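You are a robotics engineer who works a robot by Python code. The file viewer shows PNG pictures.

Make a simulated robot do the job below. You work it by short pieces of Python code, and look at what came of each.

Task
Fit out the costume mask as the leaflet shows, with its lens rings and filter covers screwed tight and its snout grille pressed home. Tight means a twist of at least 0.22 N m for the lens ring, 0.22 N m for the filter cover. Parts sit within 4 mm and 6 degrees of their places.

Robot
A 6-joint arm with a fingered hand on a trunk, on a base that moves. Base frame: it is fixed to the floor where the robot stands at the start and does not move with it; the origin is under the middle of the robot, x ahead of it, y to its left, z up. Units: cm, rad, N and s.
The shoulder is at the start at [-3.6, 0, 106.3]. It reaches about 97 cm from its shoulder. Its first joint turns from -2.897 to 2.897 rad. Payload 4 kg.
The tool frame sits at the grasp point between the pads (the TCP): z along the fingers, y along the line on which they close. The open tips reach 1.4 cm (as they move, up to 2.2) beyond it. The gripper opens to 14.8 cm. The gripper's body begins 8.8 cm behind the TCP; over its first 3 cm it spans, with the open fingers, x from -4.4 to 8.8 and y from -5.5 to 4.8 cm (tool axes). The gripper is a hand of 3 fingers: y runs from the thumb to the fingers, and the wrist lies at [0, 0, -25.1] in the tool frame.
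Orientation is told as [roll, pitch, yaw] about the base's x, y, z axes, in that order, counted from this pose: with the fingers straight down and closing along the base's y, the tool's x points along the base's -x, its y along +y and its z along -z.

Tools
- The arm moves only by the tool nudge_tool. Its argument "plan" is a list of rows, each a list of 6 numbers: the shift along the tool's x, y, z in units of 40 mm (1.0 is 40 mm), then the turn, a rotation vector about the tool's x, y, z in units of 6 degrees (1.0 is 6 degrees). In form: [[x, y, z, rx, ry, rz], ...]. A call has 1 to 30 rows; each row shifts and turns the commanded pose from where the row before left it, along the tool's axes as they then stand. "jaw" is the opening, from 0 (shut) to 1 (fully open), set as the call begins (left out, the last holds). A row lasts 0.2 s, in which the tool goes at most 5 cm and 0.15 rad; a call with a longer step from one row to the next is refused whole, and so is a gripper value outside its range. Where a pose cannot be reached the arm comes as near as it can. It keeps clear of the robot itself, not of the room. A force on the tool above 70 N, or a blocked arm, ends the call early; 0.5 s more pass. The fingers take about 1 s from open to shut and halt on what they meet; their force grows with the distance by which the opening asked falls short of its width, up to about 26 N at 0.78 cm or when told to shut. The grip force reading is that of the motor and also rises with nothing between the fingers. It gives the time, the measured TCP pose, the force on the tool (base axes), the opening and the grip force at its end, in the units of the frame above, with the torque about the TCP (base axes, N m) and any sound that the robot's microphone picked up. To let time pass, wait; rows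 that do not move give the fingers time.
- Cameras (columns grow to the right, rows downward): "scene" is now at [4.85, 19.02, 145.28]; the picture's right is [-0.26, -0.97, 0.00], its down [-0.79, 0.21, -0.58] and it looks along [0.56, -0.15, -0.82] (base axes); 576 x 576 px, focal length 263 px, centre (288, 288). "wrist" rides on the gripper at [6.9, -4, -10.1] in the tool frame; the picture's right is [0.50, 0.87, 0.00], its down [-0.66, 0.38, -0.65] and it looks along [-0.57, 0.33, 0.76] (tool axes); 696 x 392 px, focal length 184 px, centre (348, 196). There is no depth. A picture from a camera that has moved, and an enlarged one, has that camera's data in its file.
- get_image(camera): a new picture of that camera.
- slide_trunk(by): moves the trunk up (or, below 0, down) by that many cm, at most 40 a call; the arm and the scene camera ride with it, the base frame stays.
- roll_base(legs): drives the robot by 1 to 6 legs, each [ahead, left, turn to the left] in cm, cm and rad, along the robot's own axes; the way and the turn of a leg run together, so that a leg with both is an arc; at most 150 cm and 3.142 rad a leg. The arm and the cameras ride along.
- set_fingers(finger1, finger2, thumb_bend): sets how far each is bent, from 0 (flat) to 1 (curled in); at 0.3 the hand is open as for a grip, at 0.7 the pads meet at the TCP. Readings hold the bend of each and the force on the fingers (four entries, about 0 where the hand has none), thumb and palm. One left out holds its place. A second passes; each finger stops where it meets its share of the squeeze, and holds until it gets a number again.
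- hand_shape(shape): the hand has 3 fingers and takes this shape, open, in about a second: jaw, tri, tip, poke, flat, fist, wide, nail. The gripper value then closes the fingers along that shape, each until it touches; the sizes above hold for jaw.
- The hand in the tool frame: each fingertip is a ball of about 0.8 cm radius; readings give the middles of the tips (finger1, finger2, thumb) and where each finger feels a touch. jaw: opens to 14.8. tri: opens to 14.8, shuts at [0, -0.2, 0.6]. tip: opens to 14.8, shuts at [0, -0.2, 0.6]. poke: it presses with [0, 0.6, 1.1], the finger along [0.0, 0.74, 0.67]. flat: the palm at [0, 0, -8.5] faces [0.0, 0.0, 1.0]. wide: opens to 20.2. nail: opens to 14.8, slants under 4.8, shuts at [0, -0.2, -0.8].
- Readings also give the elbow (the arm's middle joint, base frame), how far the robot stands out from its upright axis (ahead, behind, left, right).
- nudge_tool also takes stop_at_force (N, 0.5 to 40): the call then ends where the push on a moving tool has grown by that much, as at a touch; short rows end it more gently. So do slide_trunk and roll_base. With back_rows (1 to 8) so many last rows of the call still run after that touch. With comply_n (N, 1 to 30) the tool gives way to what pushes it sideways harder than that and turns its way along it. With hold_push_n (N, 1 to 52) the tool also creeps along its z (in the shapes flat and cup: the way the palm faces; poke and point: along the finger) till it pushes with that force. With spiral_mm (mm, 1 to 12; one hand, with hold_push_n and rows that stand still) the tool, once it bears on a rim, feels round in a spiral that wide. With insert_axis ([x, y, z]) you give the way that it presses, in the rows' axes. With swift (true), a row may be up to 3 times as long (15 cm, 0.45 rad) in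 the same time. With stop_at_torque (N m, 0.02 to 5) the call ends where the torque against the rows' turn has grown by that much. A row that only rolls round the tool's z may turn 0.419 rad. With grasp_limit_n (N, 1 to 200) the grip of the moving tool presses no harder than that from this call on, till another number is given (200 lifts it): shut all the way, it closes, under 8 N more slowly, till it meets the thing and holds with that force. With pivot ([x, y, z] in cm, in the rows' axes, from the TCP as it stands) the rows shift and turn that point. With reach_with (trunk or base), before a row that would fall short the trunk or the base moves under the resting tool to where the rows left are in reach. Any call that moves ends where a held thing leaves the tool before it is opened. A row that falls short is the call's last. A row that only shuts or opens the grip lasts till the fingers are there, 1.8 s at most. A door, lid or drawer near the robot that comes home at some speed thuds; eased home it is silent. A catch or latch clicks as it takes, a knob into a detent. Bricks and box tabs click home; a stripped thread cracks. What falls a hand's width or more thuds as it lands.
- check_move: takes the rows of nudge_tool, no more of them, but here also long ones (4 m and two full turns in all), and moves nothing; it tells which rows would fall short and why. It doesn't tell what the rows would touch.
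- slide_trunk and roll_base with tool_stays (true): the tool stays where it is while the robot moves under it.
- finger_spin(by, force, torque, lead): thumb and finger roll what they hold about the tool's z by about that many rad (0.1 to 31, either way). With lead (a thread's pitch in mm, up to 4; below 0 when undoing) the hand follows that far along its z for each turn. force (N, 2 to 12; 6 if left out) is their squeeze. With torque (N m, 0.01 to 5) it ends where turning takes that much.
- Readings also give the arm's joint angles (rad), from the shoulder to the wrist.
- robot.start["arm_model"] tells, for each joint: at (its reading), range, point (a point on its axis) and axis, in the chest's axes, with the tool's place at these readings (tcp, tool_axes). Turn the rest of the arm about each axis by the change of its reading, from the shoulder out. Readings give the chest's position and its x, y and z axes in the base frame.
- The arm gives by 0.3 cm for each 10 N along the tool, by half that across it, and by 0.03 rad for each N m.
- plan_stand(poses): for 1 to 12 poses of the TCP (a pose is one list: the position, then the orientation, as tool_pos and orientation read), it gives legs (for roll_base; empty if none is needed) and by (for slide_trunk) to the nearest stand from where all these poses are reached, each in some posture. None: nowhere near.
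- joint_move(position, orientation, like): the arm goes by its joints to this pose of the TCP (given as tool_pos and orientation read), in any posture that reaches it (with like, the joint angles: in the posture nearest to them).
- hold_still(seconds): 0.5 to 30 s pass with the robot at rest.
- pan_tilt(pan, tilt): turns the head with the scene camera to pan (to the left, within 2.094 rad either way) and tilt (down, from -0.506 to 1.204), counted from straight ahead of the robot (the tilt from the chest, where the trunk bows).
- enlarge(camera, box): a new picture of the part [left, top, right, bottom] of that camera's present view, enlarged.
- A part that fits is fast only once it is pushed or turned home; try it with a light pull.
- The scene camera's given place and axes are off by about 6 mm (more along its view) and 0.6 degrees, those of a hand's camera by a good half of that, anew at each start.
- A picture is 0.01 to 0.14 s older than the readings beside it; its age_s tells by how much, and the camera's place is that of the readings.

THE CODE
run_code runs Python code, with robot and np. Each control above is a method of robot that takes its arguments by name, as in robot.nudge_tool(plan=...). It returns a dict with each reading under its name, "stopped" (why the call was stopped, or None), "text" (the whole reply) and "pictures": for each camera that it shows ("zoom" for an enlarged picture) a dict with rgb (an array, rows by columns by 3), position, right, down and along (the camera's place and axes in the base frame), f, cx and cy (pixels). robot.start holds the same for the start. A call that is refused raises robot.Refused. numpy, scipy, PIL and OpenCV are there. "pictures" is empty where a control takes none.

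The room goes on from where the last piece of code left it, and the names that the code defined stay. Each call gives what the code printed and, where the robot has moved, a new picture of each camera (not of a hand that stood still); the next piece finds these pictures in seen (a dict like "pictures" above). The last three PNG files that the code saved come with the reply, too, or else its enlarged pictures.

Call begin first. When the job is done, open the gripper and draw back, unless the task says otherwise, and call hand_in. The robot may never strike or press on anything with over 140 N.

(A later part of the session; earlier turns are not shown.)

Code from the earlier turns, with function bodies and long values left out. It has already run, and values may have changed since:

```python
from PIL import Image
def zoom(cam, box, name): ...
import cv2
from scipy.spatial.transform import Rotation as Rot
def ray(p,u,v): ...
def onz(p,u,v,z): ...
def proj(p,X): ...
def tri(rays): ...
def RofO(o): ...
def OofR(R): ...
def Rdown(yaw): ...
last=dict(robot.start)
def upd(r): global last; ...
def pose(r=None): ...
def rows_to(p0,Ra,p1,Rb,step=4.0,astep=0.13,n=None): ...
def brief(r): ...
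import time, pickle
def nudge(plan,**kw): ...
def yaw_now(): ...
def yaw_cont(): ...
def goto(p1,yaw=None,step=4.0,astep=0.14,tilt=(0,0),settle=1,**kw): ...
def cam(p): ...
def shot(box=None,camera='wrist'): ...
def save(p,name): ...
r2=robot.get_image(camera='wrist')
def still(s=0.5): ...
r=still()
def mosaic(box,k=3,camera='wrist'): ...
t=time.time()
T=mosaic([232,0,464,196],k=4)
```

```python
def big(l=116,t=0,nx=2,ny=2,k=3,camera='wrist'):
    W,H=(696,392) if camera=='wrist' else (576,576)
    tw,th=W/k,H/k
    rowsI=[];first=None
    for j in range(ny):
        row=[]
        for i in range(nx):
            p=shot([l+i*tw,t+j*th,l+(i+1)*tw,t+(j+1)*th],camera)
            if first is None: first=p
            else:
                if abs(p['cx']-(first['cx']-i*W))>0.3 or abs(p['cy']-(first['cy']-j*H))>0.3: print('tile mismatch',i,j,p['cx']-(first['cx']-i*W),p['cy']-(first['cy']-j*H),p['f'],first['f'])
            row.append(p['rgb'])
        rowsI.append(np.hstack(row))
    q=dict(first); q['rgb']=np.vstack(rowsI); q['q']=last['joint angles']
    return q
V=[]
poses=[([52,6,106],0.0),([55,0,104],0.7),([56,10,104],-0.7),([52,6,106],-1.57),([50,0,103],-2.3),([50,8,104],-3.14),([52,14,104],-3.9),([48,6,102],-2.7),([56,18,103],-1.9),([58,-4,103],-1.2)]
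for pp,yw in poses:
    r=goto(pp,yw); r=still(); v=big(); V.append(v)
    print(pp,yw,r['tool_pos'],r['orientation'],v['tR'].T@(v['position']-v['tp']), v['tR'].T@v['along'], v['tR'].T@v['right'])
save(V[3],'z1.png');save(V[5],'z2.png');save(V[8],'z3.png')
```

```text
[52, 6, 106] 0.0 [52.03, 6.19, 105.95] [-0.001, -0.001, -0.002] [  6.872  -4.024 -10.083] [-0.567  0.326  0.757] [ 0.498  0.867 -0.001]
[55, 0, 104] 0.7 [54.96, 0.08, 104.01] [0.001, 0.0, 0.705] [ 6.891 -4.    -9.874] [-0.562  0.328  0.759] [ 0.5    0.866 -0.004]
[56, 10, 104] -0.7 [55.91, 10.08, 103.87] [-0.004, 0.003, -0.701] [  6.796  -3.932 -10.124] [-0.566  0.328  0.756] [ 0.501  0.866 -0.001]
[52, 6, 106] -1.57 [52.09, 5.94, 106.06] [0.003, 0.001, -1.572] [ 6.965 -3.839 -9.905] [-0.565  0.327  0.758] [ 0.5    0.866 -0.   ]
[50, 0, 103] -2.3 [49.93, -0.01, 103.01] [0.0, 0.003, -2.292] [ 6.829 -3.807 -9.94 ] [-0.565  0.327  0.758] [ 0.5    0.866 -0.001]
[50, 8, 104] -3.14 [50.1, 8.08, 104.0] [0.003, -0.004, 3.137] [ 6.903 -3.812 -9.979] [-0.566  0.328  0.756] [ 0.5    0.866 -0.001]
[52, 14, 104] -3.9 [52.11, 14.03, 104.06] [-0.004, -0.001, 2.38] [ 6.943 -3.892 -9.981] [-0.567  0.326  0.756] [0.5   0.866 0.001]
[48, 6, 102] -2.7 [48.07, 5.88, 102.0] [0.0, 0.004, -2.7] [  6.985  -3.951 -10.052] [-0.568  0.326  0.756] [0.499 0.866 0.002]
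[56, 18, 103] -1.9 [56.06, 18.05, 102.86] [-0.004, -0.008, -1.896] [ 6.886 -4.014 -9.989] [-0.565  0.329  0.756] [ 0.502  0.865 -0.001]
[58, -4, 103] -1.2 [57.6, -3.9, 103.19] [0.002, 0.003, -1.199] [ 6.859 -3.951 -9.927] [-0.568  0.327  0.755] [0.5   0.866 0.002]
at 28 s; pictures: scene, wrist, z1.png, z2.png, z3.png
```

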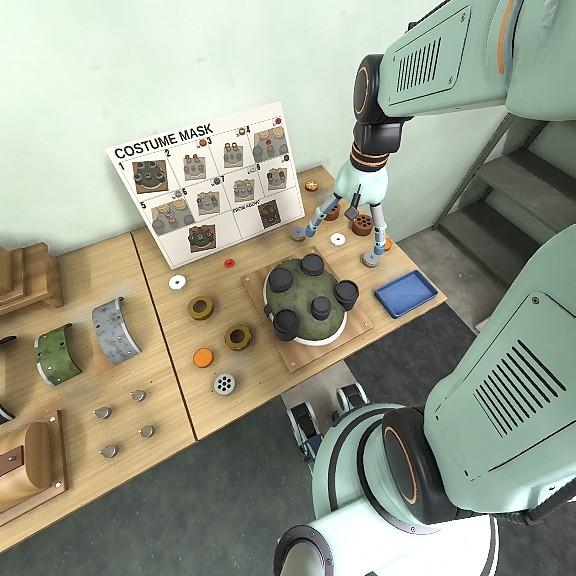

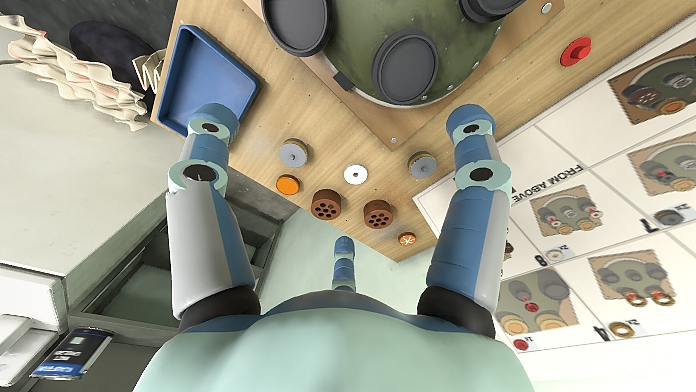

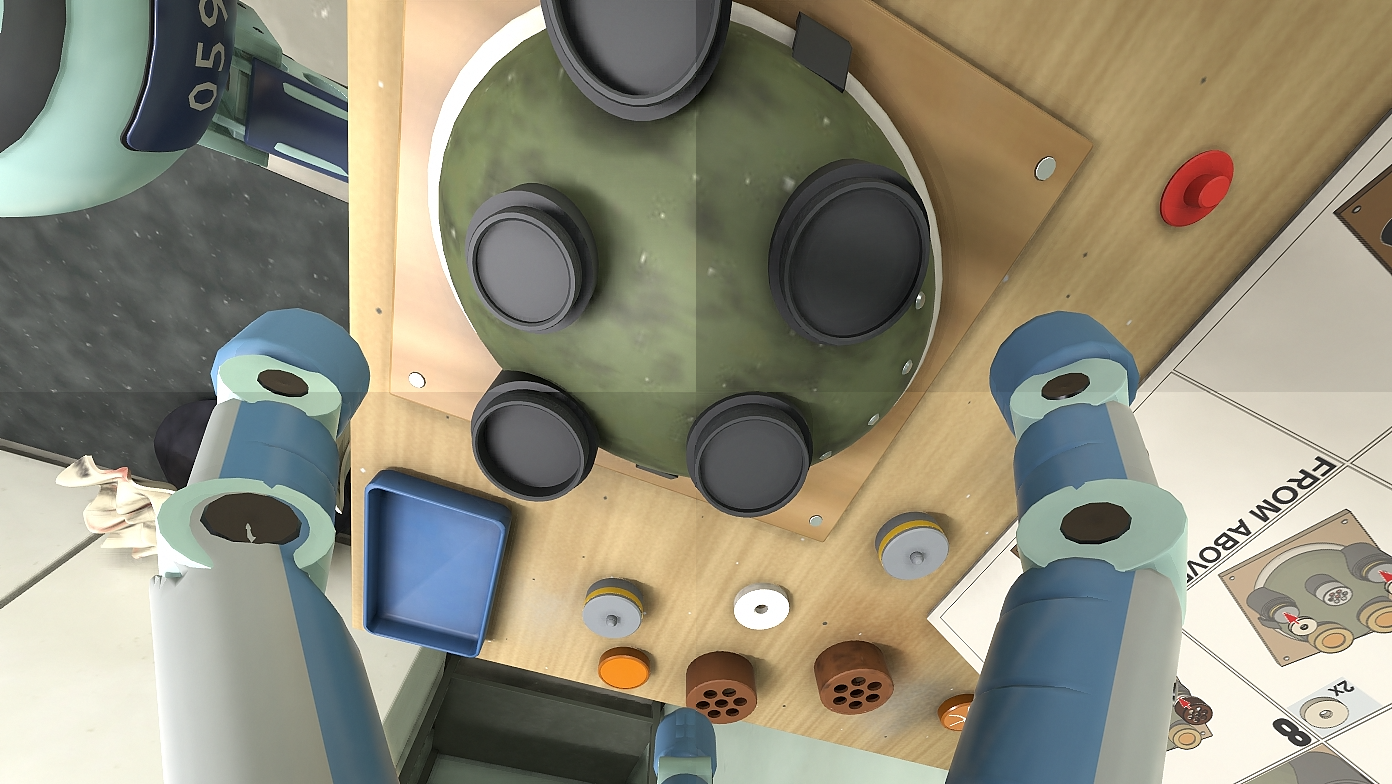

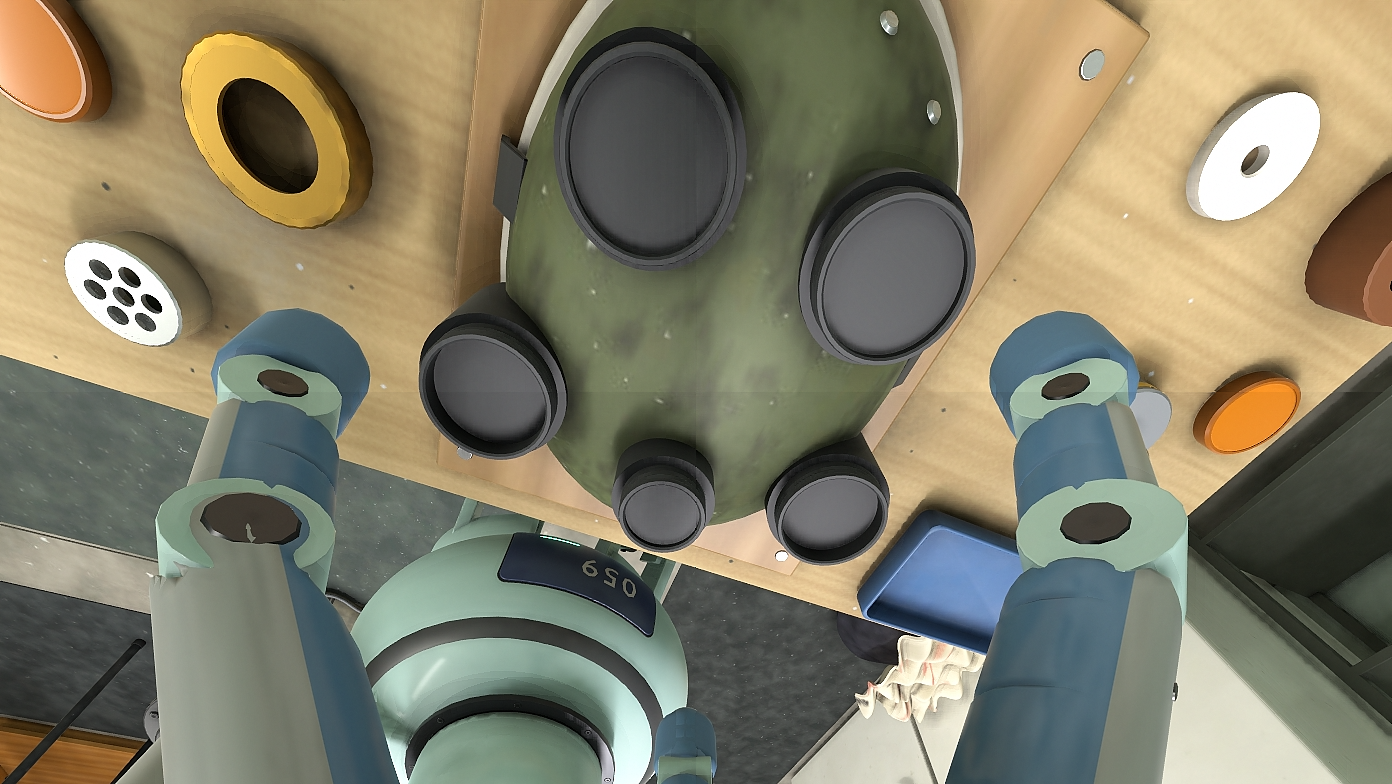

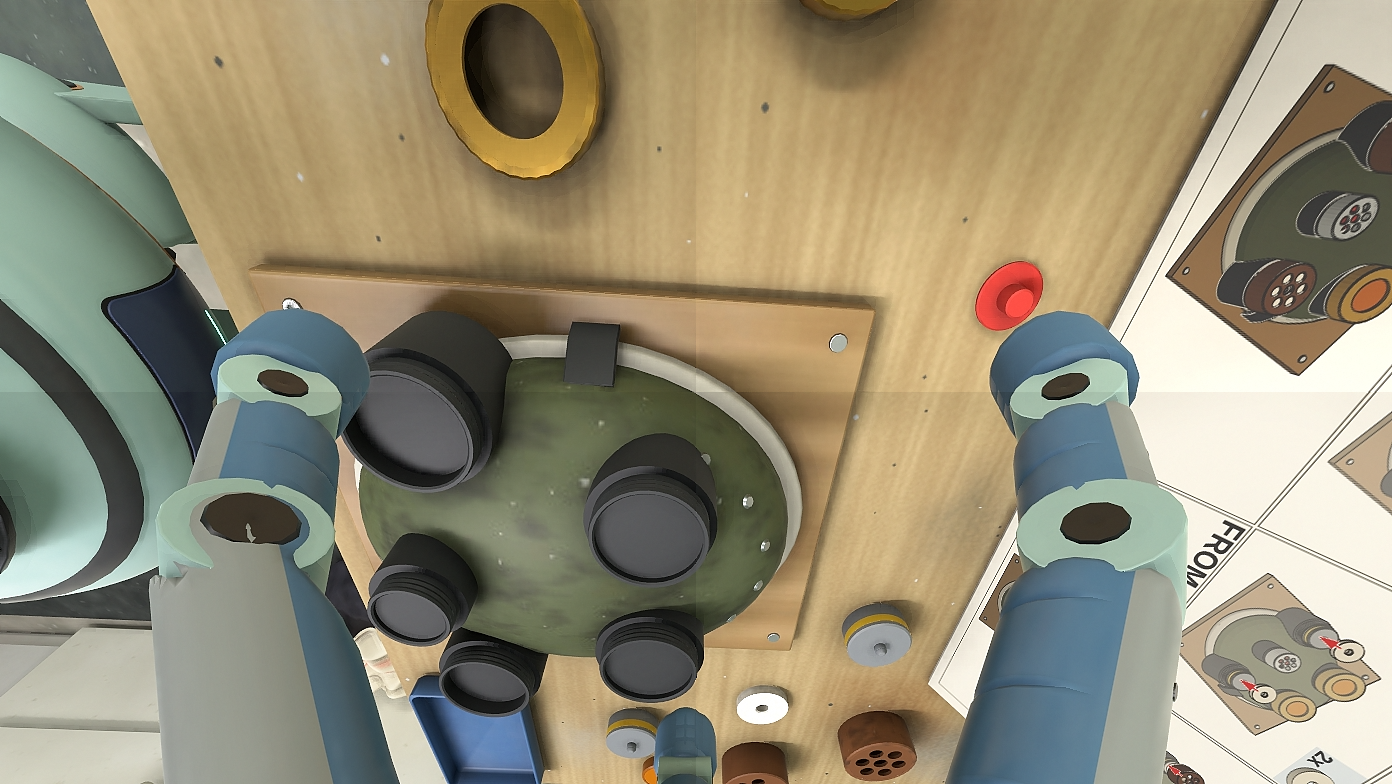

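```python
from scipy.optimize import least_squares
def ortho(p,z,x0,x1,y0,y1,res):
    # image: columns = -y (right), rows = -x (down)
    xs=np.arange(x1,x0,-res);ys=np.arange(y1,y0,-res)
    X,Y=np.meshgrid(xs,ys,indexing='ij')
    P3=np.stack([X,Y,np.full_like(X,z)],-1)
    uv=proj(p,P3); w=(P3-p['position'])@p['along']
    uv[w<=0.5]=-100
    im=cv2.remap(p['rgb'],(uv[...,0]-0.5).astype(np.float32),(uv[...,1]-0.5).astype(np.float32),cv2.INTER_LINEAR,borderValue=0)
    return im,uv
def blobs(p,z=82.0,res=0.04):
    x0,x1,y0,y1=32,84,-26,42
    im,uv=ortho(p,z,x0,x1,y0,y1,res)
    g=im.astype(np.float32)[...,:3]
    lum=np.log(g.mean(-1)+5)
    dog=cv2.GaussianBlur(lum,(0,0),1.8)-cv2.GaussianBlur(lum,(0,0),6)
    bg=cv2.medianBlur(im,21).astype(np.float32)
    wood=(bg[...,0]>bg[...,1]*1.05)&(bg[...,0]<bg[...,1]*1.3)&(bg[...,1]>bg[...,2]*1.15)&(bg[...,1]<bg[...,2]*1.9)&(bg[...,0]>110)
    wood=cv2.erode(wood.astype(np.uint8),np.ones((17,17),np.uint8))>0
    out=[]
    for sgn,th in((-1,0.07),(1,0.045)):
        d=dog*sgn
        mx=cv2.dilate(d,np.ones((15,15),np.uint8))
        for i,j in zip(*np.nonzero((d==mx)&(d>th)&wood)):
            if i<8 or j<8 or i>d.shape[0]-9 or j>d.shape[1]-9: continue
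            w=np.clip(d[i-6:i+7,j-6:j+7]-d[i,j]*0.5,0,None)
            if w[0].max()>0 or w[-1].max()>0 or w[:,0].max()>0 or w[:,-1].max()>0: continue
            ii,jj=np.mgrid[i-6:i+7,j-6:j+7]
            ci,cj=(w*ii).sum()/w.sum(),(w*jj).sum()/w.sum()
            X=np.array([x1-ci*res,y1-cj*res,z])
            out.append((X,proj(p,X),sgn))
    return out,im
B=[];ims=[]
for v in V:
    b,im=blobs(v);B.append(b);ims.append(im);print(len(b),end=' ')
canvas=ims[3].copy()
cols=[(255,0,0),(0,255,0),(0,0,255),(255,255,0),(255,0,255),(0,255,255),(255,128,0),(128,0,255),(0,0,0),(255,255,255)]
for k,b in enumerate(B):
    for X,uv,s in b: cv2.circle(canvas,(int((42-X[1])/0.04),int((84-X[0])/0.04)),4,cols[k],1)
save(canvas,'z1.png')
```

```text
37 34 41 26 13 15 23 12 32 23
at 28 s; pictures: z1.png
```

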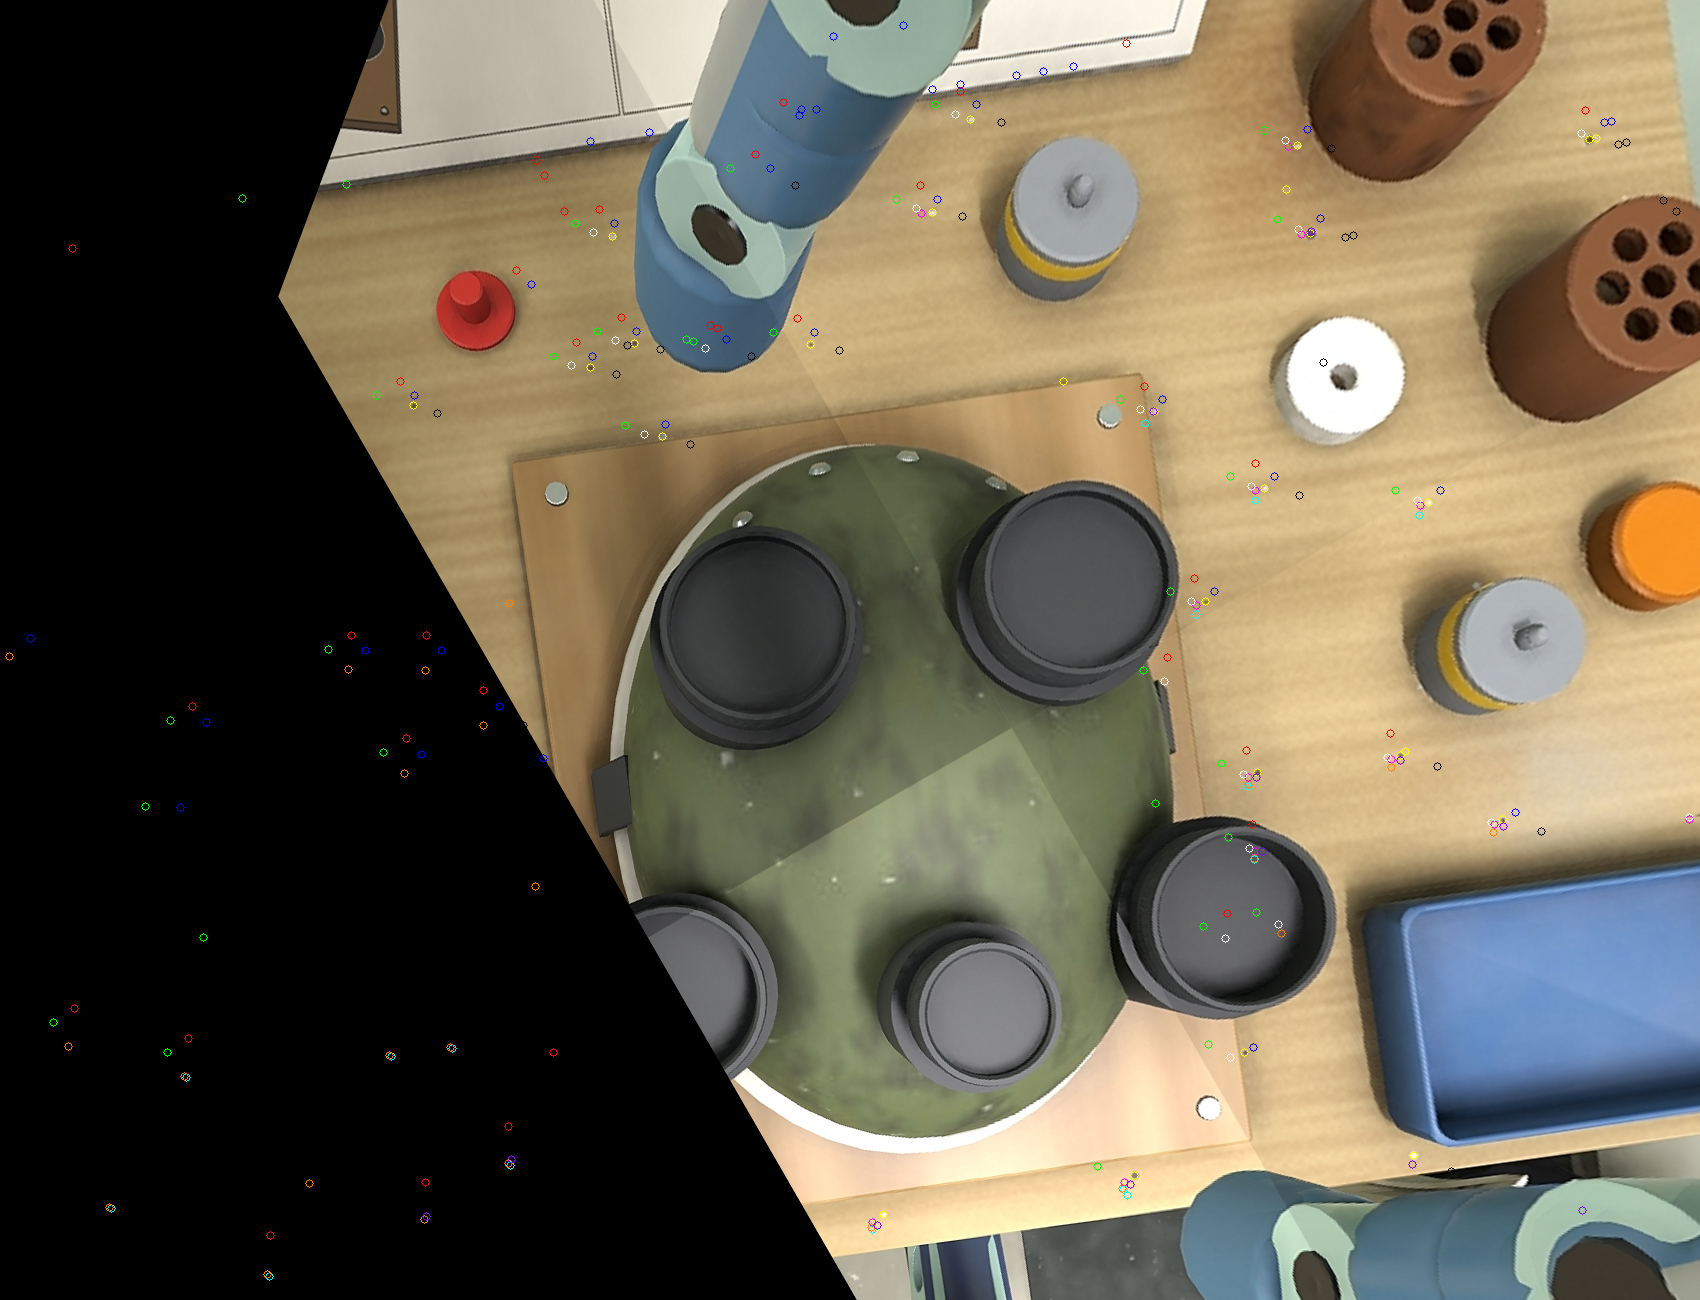

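```python
def Cof(p): 
    M=np.stack([p['right'],p['down'],p['along']],1); u,_,vt=np.linalg.svd(M); return u@vt
def corr(p,m,extra=None):
    C=Cof(p); pos=p['position']+C@m[:3]; C=C@Rot.from_rotvec(m[3:6]).as_matrix()
    if extra is not None:
        pos=pos+extra[:3]; C=Rot.from_rotvec(extra[3:6]).as_matrix()@C
    q=dict(p); q['position']=pos; q['right'],q['down'],q['along']=C.T
    if len(m)>6: q['f']=p['f']*(1+m[6])
    return q
def onzs(p,uv,z):
    uv=np.asarray(uv,float)
    d=p['along']+np.outer((uv[:,0]-p['cx'])/p['f'],p['right'])+np.outer((uv[:,1]-p['cy'])/p['f'],p['down'])
    return p['position']+d*((z-p['position'][2])/d[:,2])[:,None]
UV=[np.array([b[1] for b in bb]) for bb in B];SG=[np.array([b[2] for b in bb]) for bb in B]
from scipy.optimize import minimize
def cost(x,s):
    Ps=[onzs(corr(v,x[:6]*[1,1,1,.02,.02,.02]),uv,82+x[6])[:,:2] for v,uv in zip(V,UV)]
    c=0
    for i in range(len(V)):
        for j in range(i):
            d2=((Ps[i][:,None]-Ps[j][None])**2).sum(-1)
            c-=(np.exp(-d2/(2*s*s))*(SG[i][:,None]==SG[j][None])).sum()
    return c+ (x[:6]**2).sum()*2
x=np.zeros(7)
for s in (0.8,0.5,0.3,0.15):
    o=minimize(cost,x,args=(s,));x=o.x;print(s,o.fun,x)
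m0=x[:6]*[1,1,1,.02,.02,.02]
Ps=[onzs(corr(v,m0),uv,82+x[6])[:,:2] for v,uv in zip(V,UV)]
canvas=ortho(corr(V[3],m0),82+x[6],32,84,-26,42,0.04)[0]
for k,b in enumerate(Ps):
    for X in b: cv2.circle(canvas,(int((42-X[1])/0.04),int((84-X[0])/0.04)),4,cols[k],1)
save(canvas,'z1.png')
```

```text
0.8 -467.0931371759618 [ 0.178 -0.011 -0.085 -0.108  0.153  0.198  2.475]
0.5 -447.9620086827074 [ 0.182  0.04  -0.156 -0.124  0.155  0.187  2.565]
0.3 -413.5914386768998 [ 0.183  0.172 -0.311 -0.126  0.159  0.18   2.768]
0.15 -309.82576694873075 [ 0.18   0.46  -0.61  -0.082  0.175  0.155  3.169]
at 28 s; pictures: z1.png
```

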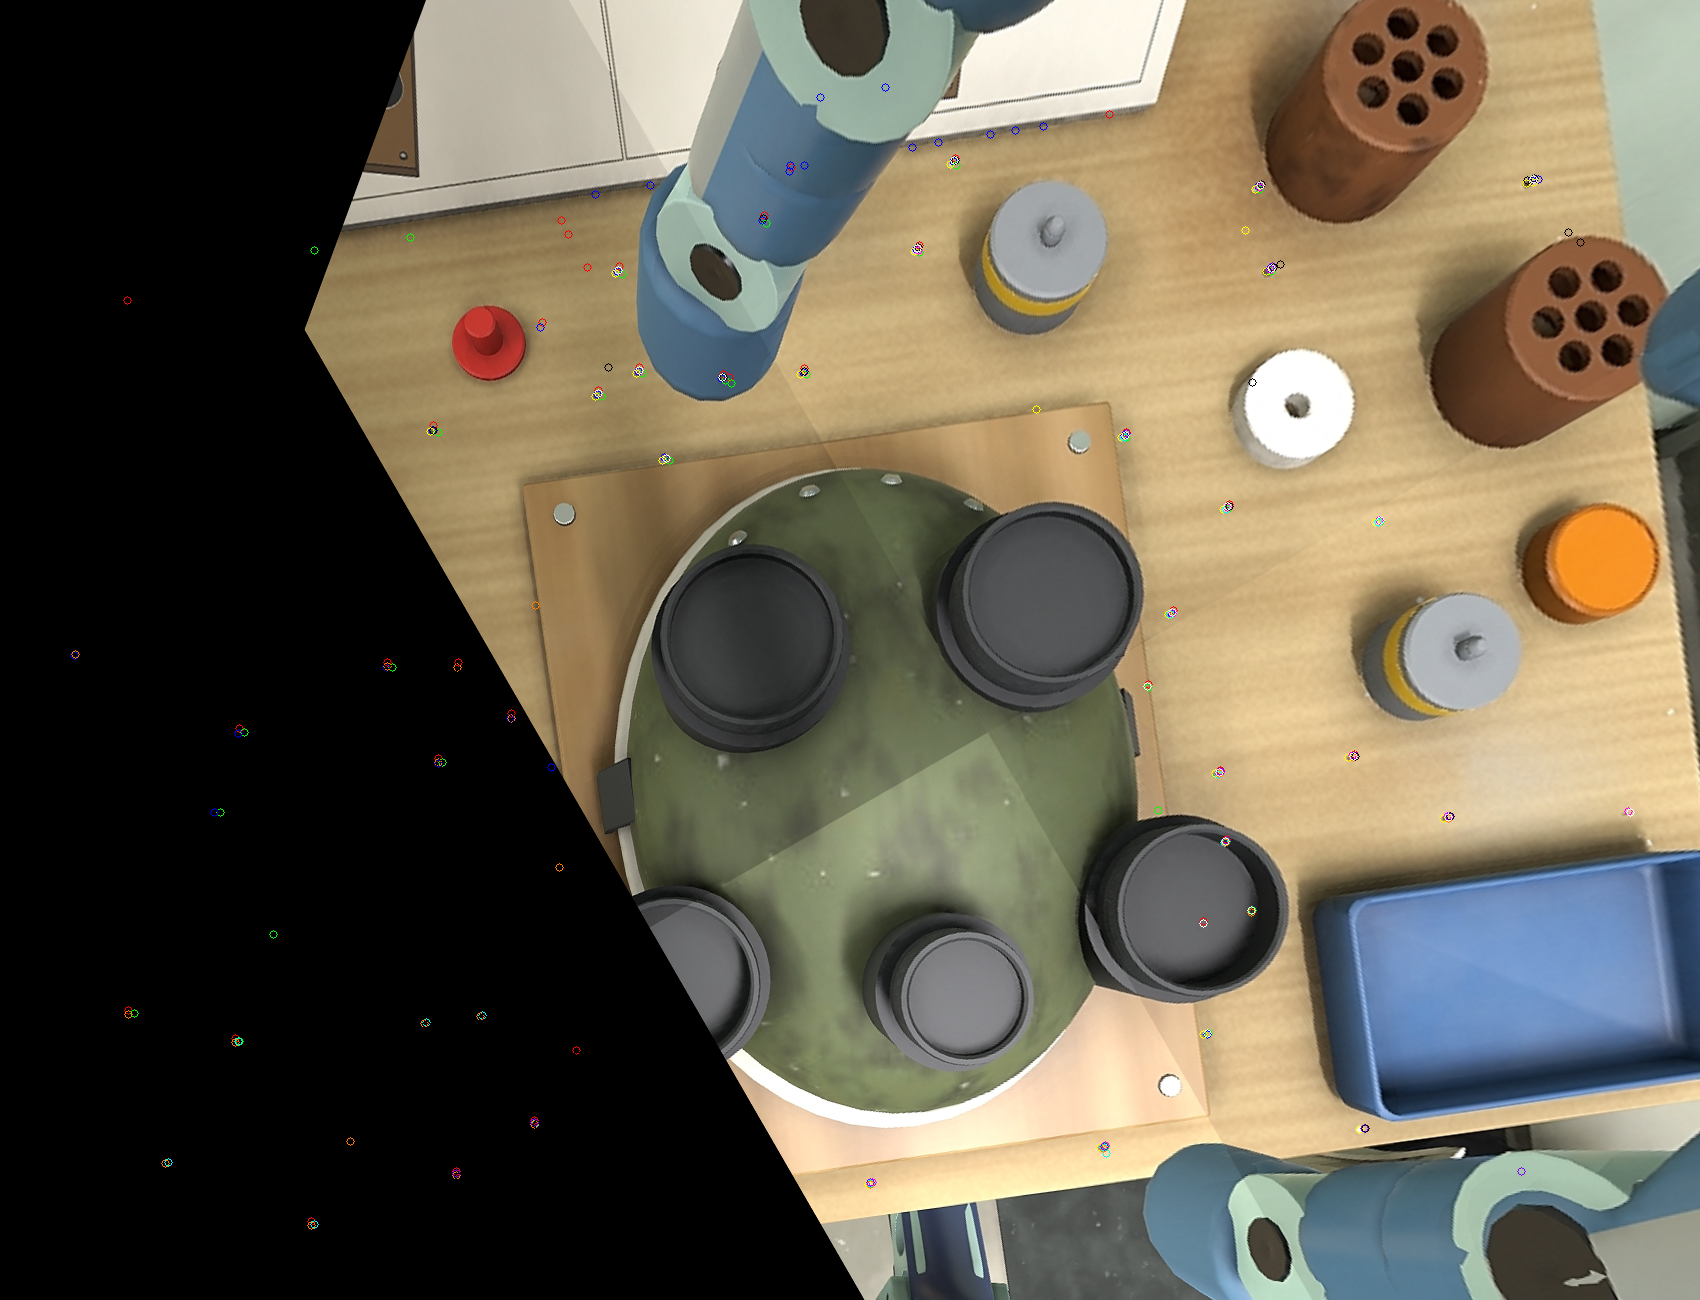

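```python
allp=[(k,i,Ps[k][i],SG[k][i]) for k in range(len(V)) for i in range(len(Ps[k]))]
from scipy.cluster.hierarchy import fcluster,linkage
lab=fcluster(linkage(np.array([a[2] for a in allp]),'average'),0.45,'distance')
tracks=[]
for l in set(lab):
    t=[allp[i] for i in np.nonzero(lab==l)[0]]
    ks=[a[0] for a in t]
    t=[a for a in t if ks.count(a[0])==1]
    if len(t)>=3: tracks.append(t)
print(len(tracks),sum(map(len,tracks)))
obs=[(ti,a[0],UV[a[0]][a[1]]) for ti,t in enumerate(tracks) for a in t]
oT=np.array([o[0] for o in obs]);oK=np.array([o[1] for o in obs]);oUV=np.array([o[2] for o in obs])
XY0=np.array([np.mean([a[2] for a in t],0) for t in tracks])
def BA(sp,sr,usef=False,dist=False):
    nT=len(tracks);nV=len(V)
    def res(x,full=False):
        m=x[:7];z=x[7];k1=x[8];ex=x[9:9+6*nV].reshape(nV,6);XY=x[9+6*nV:].reshape(nT,2)
        out=np.zeros((len(obs),2))
        for k in range(nV):
            s=oK==k;q=corr(V[k],m,ex[k])
            uv=proj(q,np.c_[XY[oT[s]],np.full(s.sum(),z)])
            n=(uv-[q['cx'],q['cy']])/q['f']; uv=n*(1+k1*(n**2).sum(1))[:,None]*q['f']+[q['cx'],q['cy']]
            out[s]=uv-oUV[s]
        if full: return out
        return np.r_[out.ravel()/0.4,m[:3]/0.35,m[3:6]/0.007,m[6]/(0.02 if usef else 1e-5),k1/(0.05 if dist else 1e-6),(ex[:,:3]/sp).ravel(),(ex[:,3:]/sr).ravel()]
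    x0=np.r_[np.zeros(7),84.4,0,np.zeros(6*nV),XY0.ravel()]
    o=least_squares(res,x0,loss='soft_l1',x_scale='jac')
    e=res(o.x,True)
    print('sp',sp,'m',o.x[:3],o.x[3:7]*1000,'z',o.x[7],'k1',o.x[8],'med err',np.median(np.linalg.norm(e,axis=1)),'cost',o.cost)
    return o.x
xa=BA(0.002,0.0003)
xb=BA(0.07,0.002); print(xb[9:9+60].reshape(-1,6)*[1,1,1,1000,1000,1000])
xc=BA(0.07,0.002,True,True); print(xc[9:9+60].reshape(-1,6)*[1,1,1,1000,1000,1000])
```

```text
39 192
sp 0.002 m [ 0.207  0.046 -0.105] [-1.098  4.707 -0.049  0.   ] z 84.56268822713773 k1 -4.808704979374342e-09 med err 0.29726105753254894 cost 172.41825720773923
sp 0.07 m [ 0.192 -0.029 -0.031] [-1.755  5.165 -0.095 -0.   ] z 84.45508269829939 k1 -1.3399766890055977e-09 med err 0.055045800669276695 cost 12.065293102531772
[[-0.058  0.011 -0.047 -0.185  0.869  1.802]
 [-0.014  0.011  0.076  1.058 -1.97  -0.098]
 [ 0.01  -0.027 -0.038  0.174  0.053 -0.608]
 [ 0.019 -0.086  0.047 -0.753 -0.6   -0.326]
 [ 0.002  0.064  0.078 -0.095 -0.025 -1.18 ]
 [ 0.03   0.013  0.098 -0.032 -0.965  0.273]
 [ 0.012  0.001 -0.033 -0.44   0.328  0.667]
 [-0.048 -0.015 -0.05  -0.026  0.344  0.845]
 [ 0.008  0.007 -0.075  0.049  0.537 -1.692]
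 [ 0.022  0.004 -0.006  1.035  0.381  0.531]]
sp 0.07 m [ 0.197 -0.02  -0.024] [-1.825  4.964  0.035 -0.725] z 84.46177791658687 k1 -0.0003705183021366189 med err 0.05535313611853729 cost 11.81335016746527
[[-0.054  0.014 -0.045 -0.215  0.937  1.794]
 [-0.013  0.01   0.079  0.945 -1.964 -0.069]
 [ 0.01  -0.029 -0.04   0.255 -0.055 -0.511]
 [ 0.019 -0.085  0.046 -0.782 -0.646 -0.326]
 [ 0.003  0.064  0.077 -0.164 -0.012 -1.247]
 [ 0.027  0.013  0.098  0.005 -1.028  0.324]
 [ 0.013 -0.002 -0.033 -0.27   0.314  0.579]
 [-0.05  -0.016 -0.051  0.03   0.342  0.826]
 [ 0.007  0.009 -0.072  0.193  0.39  -1.61 ]
 [ 0.021  0.004 -0.005  0.863  0.312  0.443]]
at 28 s; pictures: none, as the robot has not moved
```

```python
M=xb[:7].copy();ZT=xb[7];EX=xb[9:69].reshape(-1,6);MAP=np.c_[xb[69:].reshape(-1,2),np.full(len(tracks),ZT)]
MAPS=np.array([t[0][3] for t in tracks])
VC=[corr(v,M,e) for v,e in zip(V,EX)]
man={'snout':{3:(526,272),5:(660,513),8:(413,614)},'eyeL':{3:(856,258),5:(650,152),8:(650,535)},'eyeR':{3:(750,458),5:(893,272),8:(648,665)},'filR':{3:(532,445),5:(828,513),8:(484,684)},'filL':{5:(490,393),8:(408,428)}}
SK={}
for n,d in man.items():
    X,e=tri([ray(VC[k],*uv) for k,uv in d.items()]);SK[n]=X;print(n,X,np.round(e,2))
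def patch(p,c,z,half=3.5,res=0.025,gain=None):
    im,_=ortho(p,z,c[0]-half,c[0]+half,c[1]-half,c[1]+half,res)
    n=int(round(2*half/res)); im=im[:n,:n]
    if gain: im=np.clip(im.astype(float)*gain,0,255).astype(np.uint8)
    return np.ascontiguousarray(im)
rowsI=[]
for n in SK:
    rowsI.append(np.hstack([patch(VC[k],SK[n],SK[n][2],gain=2) for k in (0,2,3,5,6,8)]))
save(np.vstack(rowsI),'z1.png')
```

```text
snout [45.642  6.621 94.965] [0.03 0.03 0.02]
eyeL [55.552 12.339 93.732] [0.19 0.2  0.12]
eyeR [56.715  3.967 93.602] [0.19 0.25 0.16]
filR [47.894 -0.758 92.652] [0.04 0.16 0.14]
filL [45.621 14.451 92.4  ] [0.11 0.11]
at 28 s; pictures: z1.png
```

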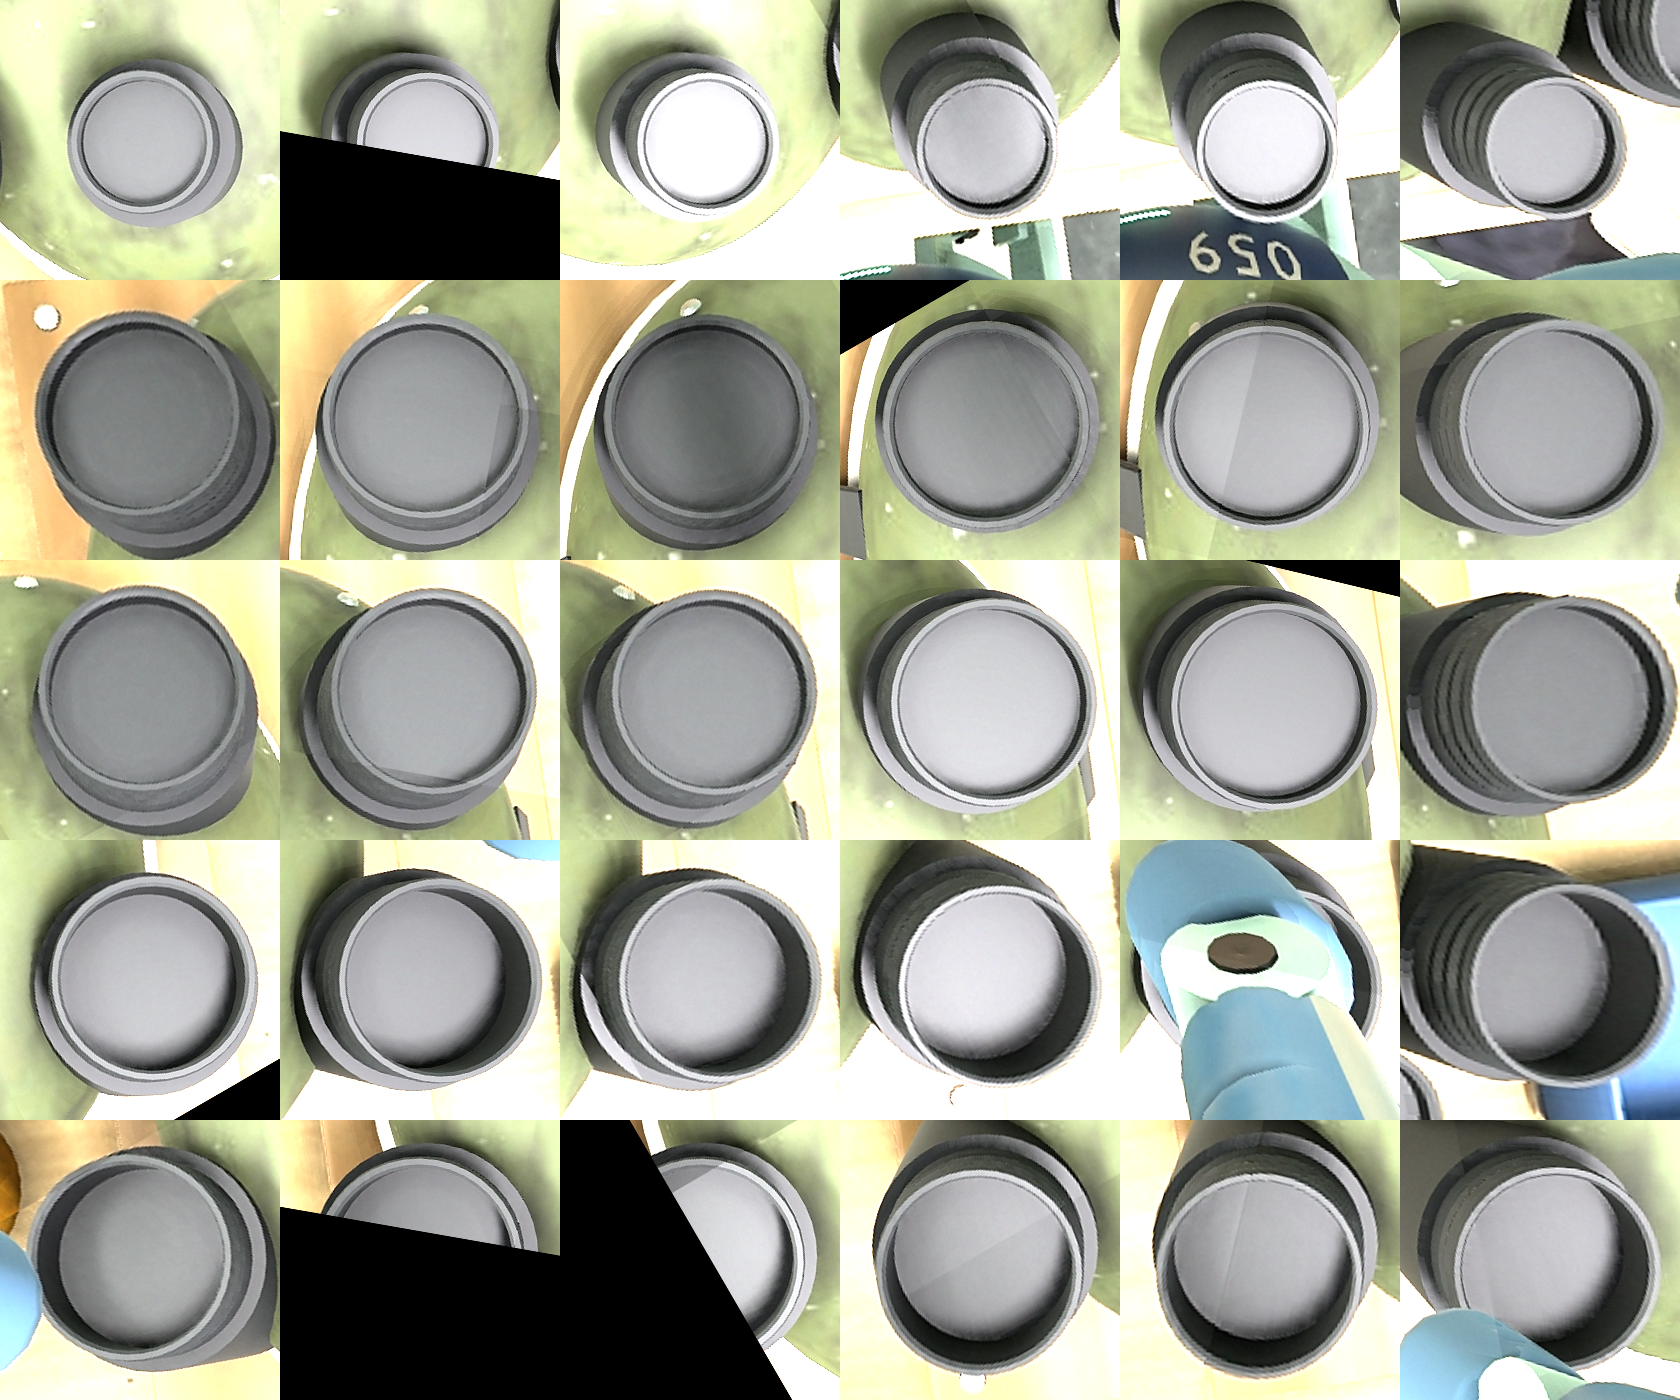

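```python
from scipy.ndimage import map_coordinates, gaussian_filter
def lum(p):
    if 'L' not in p: p['L']=gaussian_filter(np.log(p['rgb'].astype(float).mean(-1)+8),0.7)
    return p['L']
def samp(p,X,img=None):
    uv=proj(p,X); img=lum(p) if img is None else img
    return map_coordinates(img,[uv[...,1]-0.5,uv[...,0]-0.5],order=1,cval=np.nan)
TH=np.linspace(0,2*np.pi,120,endpoint=False)
def circ(c,r,th=TH): return np.stack([c[0]+r*np.cos(th),c[1]+r*np.sin(th),np.full_like(th,c[2])],-1)
def ridge(x,views,d):
    s=0
    for p in views:
        a=samp(p,circ(x,x[3]));b=samp(p,circ(x,x[3]-d));c=samp(p,circ(x,x[3]+d))
        s+=np.nansum(np.clip(a-b,-0.3,0.3))+np.nansum(np.clip(a-c,-0.3,0.3))
    return -s
RIM={}
for n,r0,dz in [('snout',1.65,0.3),('eyeL',2.45,0.4),('eyeR',2.45,0.5),('filR',2.45,0.7),('filL',2.45,0.9)]:
    best=None
    for ddz in (-0.3,0,0.3):
        x0=np.r_[SK[n]+[0,0,dz+ddz],r0]
        o=minimize(ridge,x0,args=(VC,0.2),method='Nelder-Mead',options=dict(initial_simplex=x0+np.vstack([np.zeros(4),np.eye(4)*0.1]),xatol=0.002,fatol=0.01))
        if best is None or o.fun<best.fun: best=o
    RIM[n]=best.x;print(n,best.x,best.fun)
rowsI=[]
for n in SK:
    row=[]
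    for k in (0,1,4,7,8,9):
        im=patch(VC[k],RIM[n],RIM[n][2],gain=1.7); cv2.circle(im,(140,140),int(round(RIM[n][3]/0.025)),(255,0,0),1); row.append(im)
    rowsI.append(np.hstack(row))
save(np.vstack(rowsI),'z1.png')
rs=np.arange(1.2,3.2,0.025)
for n in RIM:
    prof=np.array([np.nanmedian([samp(p,circ(RIM[n],r)) for p in VC]) for r in rs]); g=np.gradient(prof)
    s=np.abs(rs-RIM[n][3])<0.35
    print(n,'in',rs[s][np.argmax(g[s])],'out',rs[s][np.argmin(g[s])])
```

```text
snout [45.59   6.502 95.312  1.697] -324.9086388391832
eyeL [55.473 12.184 94.24   2.413] -335.7627769915131
eyeR [56.658  3.884 94.239  2.401] -382.859919250899
filR [47.885 -1.037 93.162  2.455] -311.77638084346756
filL [45.627 14.434 93.119  2.466] -276.6609758614093
snout in 1.5999999999999985 out 1.749999999999998
eyeL in 2.349999999999996 out 2.4999999999999956
eyeR in 2.2499999999999964 out 2.4999999999999956
filR in 2.149999999999997 out 2.4999999999999956
filL in 2.1749999999999963 out 2.524999999999995
at 28 s; pictures: z1.png
```

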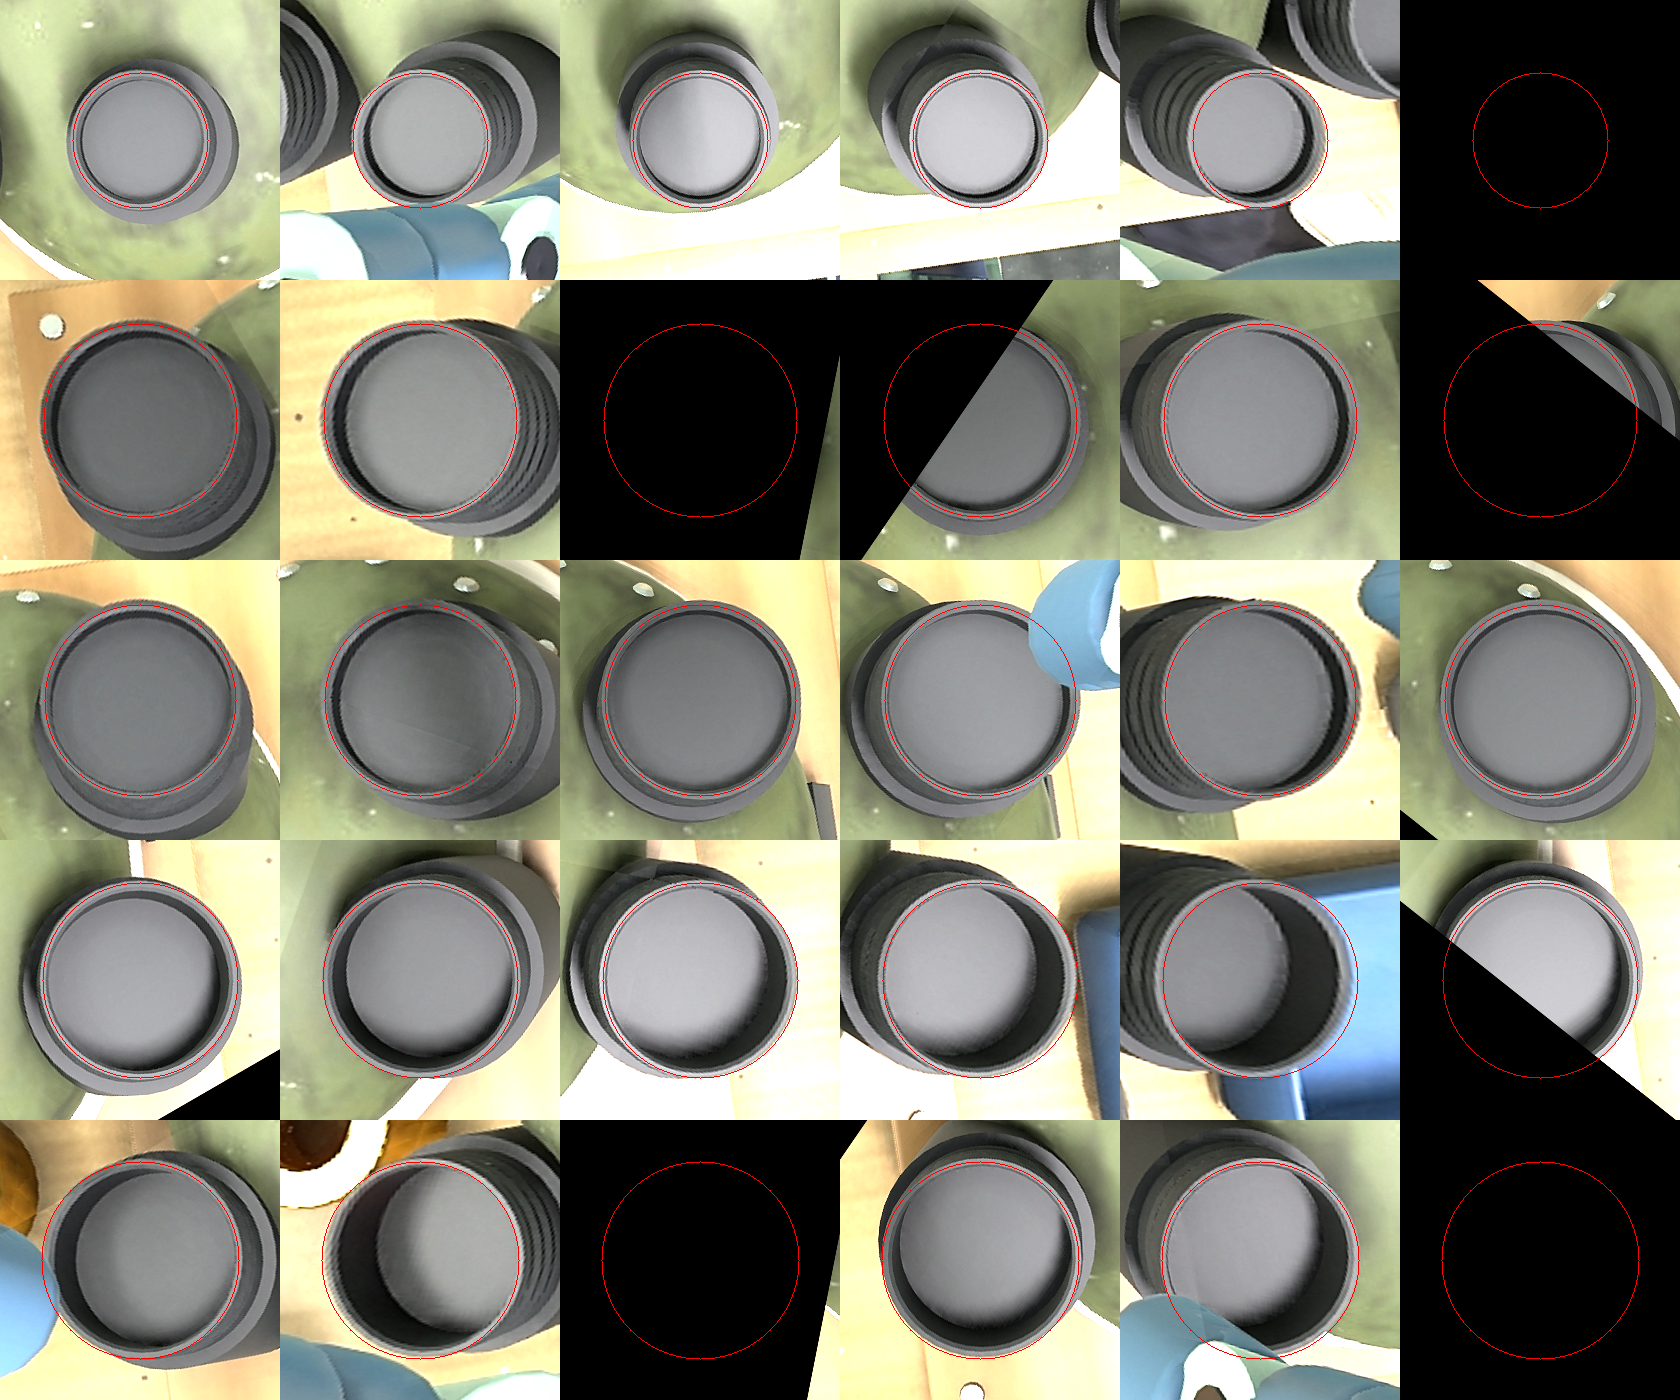

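```python
def colimg(p):
    if 'Cg' not in p: p['Cg']=[gaussian_filter(np.log(p['rgb'][...,i].astype(float)+10),0.7) for i in range(3)]
    return p['Cg']
def edgepts(p,c,r,hw,pol=0,th=TH,mn=0.06):
    rs=np.linspace(r-hw,r+hw,25)
    X=np.stack([circ(c,q,th) for q in rs],1)
    I=np.stack([samp(p,X,im) for im in colimg(p)],-1)
    G=np.gradient(I,axis=1)
    g=np.linalg.norm(G,axis=-1) if pol==0 else pol*G.mean(-1)
    out=[]
    for i in range(len(th)):
        if np.isnan(g[i]).any(): continue
        j=np.argmax(g[i])
        if j in(0,24) or g[i,j]*8<mn: continue
        a,b,cc=g[i,j-1:j+2]; dj=0.5*(a-cc)/(a-2*b+cc+1e-12)
        rr=rs[j]+dj*(rs[1]-rs[0])
        out.append(proj(p,[c[0]+rr*np.cos(th[i]),c[1]+rr*np.sin(th[i]),c[2]]))
    return np.array(out).reshape(-1,2)
def side(p,c,which,half=1.2):
    a=np.arctan2(c[1]-p['position'][1],c[0]-p['position'][0])
    if which=='far': return a+np.linspace(-half,half,60)
    if which=='near': return a+np.pi+np.linspace(-half,half,60)
    return TH
def edgefit(views,c,r,hws=(0.15,0.1,0.07),pol=0,which='all',free=(0,1,2,3),half=1.2,mn=0.06):
    x=np.r_[c,r].astype(float);free=list(free)
    for hw in hws:
        E=[(p,edgepts(p,x[:3],x[3],hw,pol,side(p,x,which,half),mn)) for p in views]
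        E=[(p,e) for p,e in E if len(e)>5]
        def res(y):
            xx=x.copy();xx[free]=y
            return np.concatenate([np.linalg.norm(onzs(p,e,xx[2])[:,:2]-xx[:2],axis=1)-xx[3] for p,e in E])
        o=least_squares(res,x[free],loss='cauchy',f_scale=0.015);x[free]=o.x
    e=np.abs(o.fun)
    return x,(len(e),round(float((e<0.03).mean()),2))
OUT={}
for n in RIM:
    c=RIM[n][:3].copy()
    if n[:3]=='fil': c[2]+=0.1
    x,q=edgefit(VC,c,1.75 if n=='snout' else 2.5);OUT[n]=x;print(n,'outer',x,q)
    for dz in ((0.3,0.5) if n[:3]!='fil' else (1.1,1.4)):
        y,q=edgefit(VC,x[:3]-[0,0,dz],x[3]-0.33,hws=(0.25,0.15,0.1),pol=-1,which='far',free=(2,3));print('   floor',y,q)
    for dz in (1.0,1.3):
        y,q=edgefit(VC,x[:3]-[0,0,dz],x[3]+0.4,hws=(0.25,0.15,0.1),pol=-1,which='near',free=(2,3));print('   shoulder',y,q)
rowsI=[]
for n in ('snout','eyeL','filR'):
    row=[]
    for k in (0,3,8):
        im=patch(VC[k],OUT[n],OUT[n][2],res=0.014,gain=1.7); cv2.circle(im,(250,250),int(round(OUT[n][3]/0.014)),(255,0,0),1); row.append(im)
    rowsI.append(np.hstack(row))
save(np.vstack(rowsI),'z1.png')
```

```text
snout outer [45.599  6.519 95.259  1.746] (990, 0.93)
   floor [45.599  6.519 94.965  1.53 ] (508, 0.99)
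   floor [45.599  6.519 94.965  1.53 ] (508, 0.99)
   shoulder [45.599  6.519 94.05   2.192] (372, 0.91)
   shoulder [45.599  6.519 94.05   2.192] (372, 0.91)
eyeL outer [55.485 12.188 94.253  2.497] (908, 0.9)
   floor [55.485 12.188 93.849  2.28 ] (434, 0.98)
   floor [55.485 12.188 93.849  2.28 ] (434, 0.98)
   shoulder [55.485 12.188 93.048  2.893] (392, 0.81)
   shoulder [55.485 12.188 93.048  2.893] (391, 0.81)
eyeR outer [56.681  3.878 94.253  2.495] (1153, 0.93)
   floor [56.681  3.878 93.86   2.275] (582, 0.99)
   floor [56.681  3.878 93.86   2.275] (582, 0.99)
   shoulder [56.681  3.878 93.049  2.892] (515, 0.87)
   shoulder [56.681  3.878 93.049  2.892] (515, 0.87)
filR outer [47.898 -1.023 93.057  2.494] (1030, 0.9)
   floor [47.898 -1.023 92.054  2.276] (448, 0.74)
   floor [47.898 -1.023 91.716  2.373] (368, 0.37)
   shoulder [47.898 -1.023 91.843  2.89 ] (461, 0.87)
   shoulder [47.898 -1.023 91.843  2.89 ] (461, 0.87)
filL outer [45.673 14.407 93.058  2.495] (770, 0.89)
   floor [45.673 14.407 92.065  2.274] (293, 0.84)
   floor [45.673 14.407 91.853  2.215] (185, 0.45)
   shoulder [45.673 14.407 91.859  2.893] (371, 0.91)
   shoulder [45.673 14.407 91.859  2.893] (371, 0.91)
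at 28 s; pictures: z1.png
```

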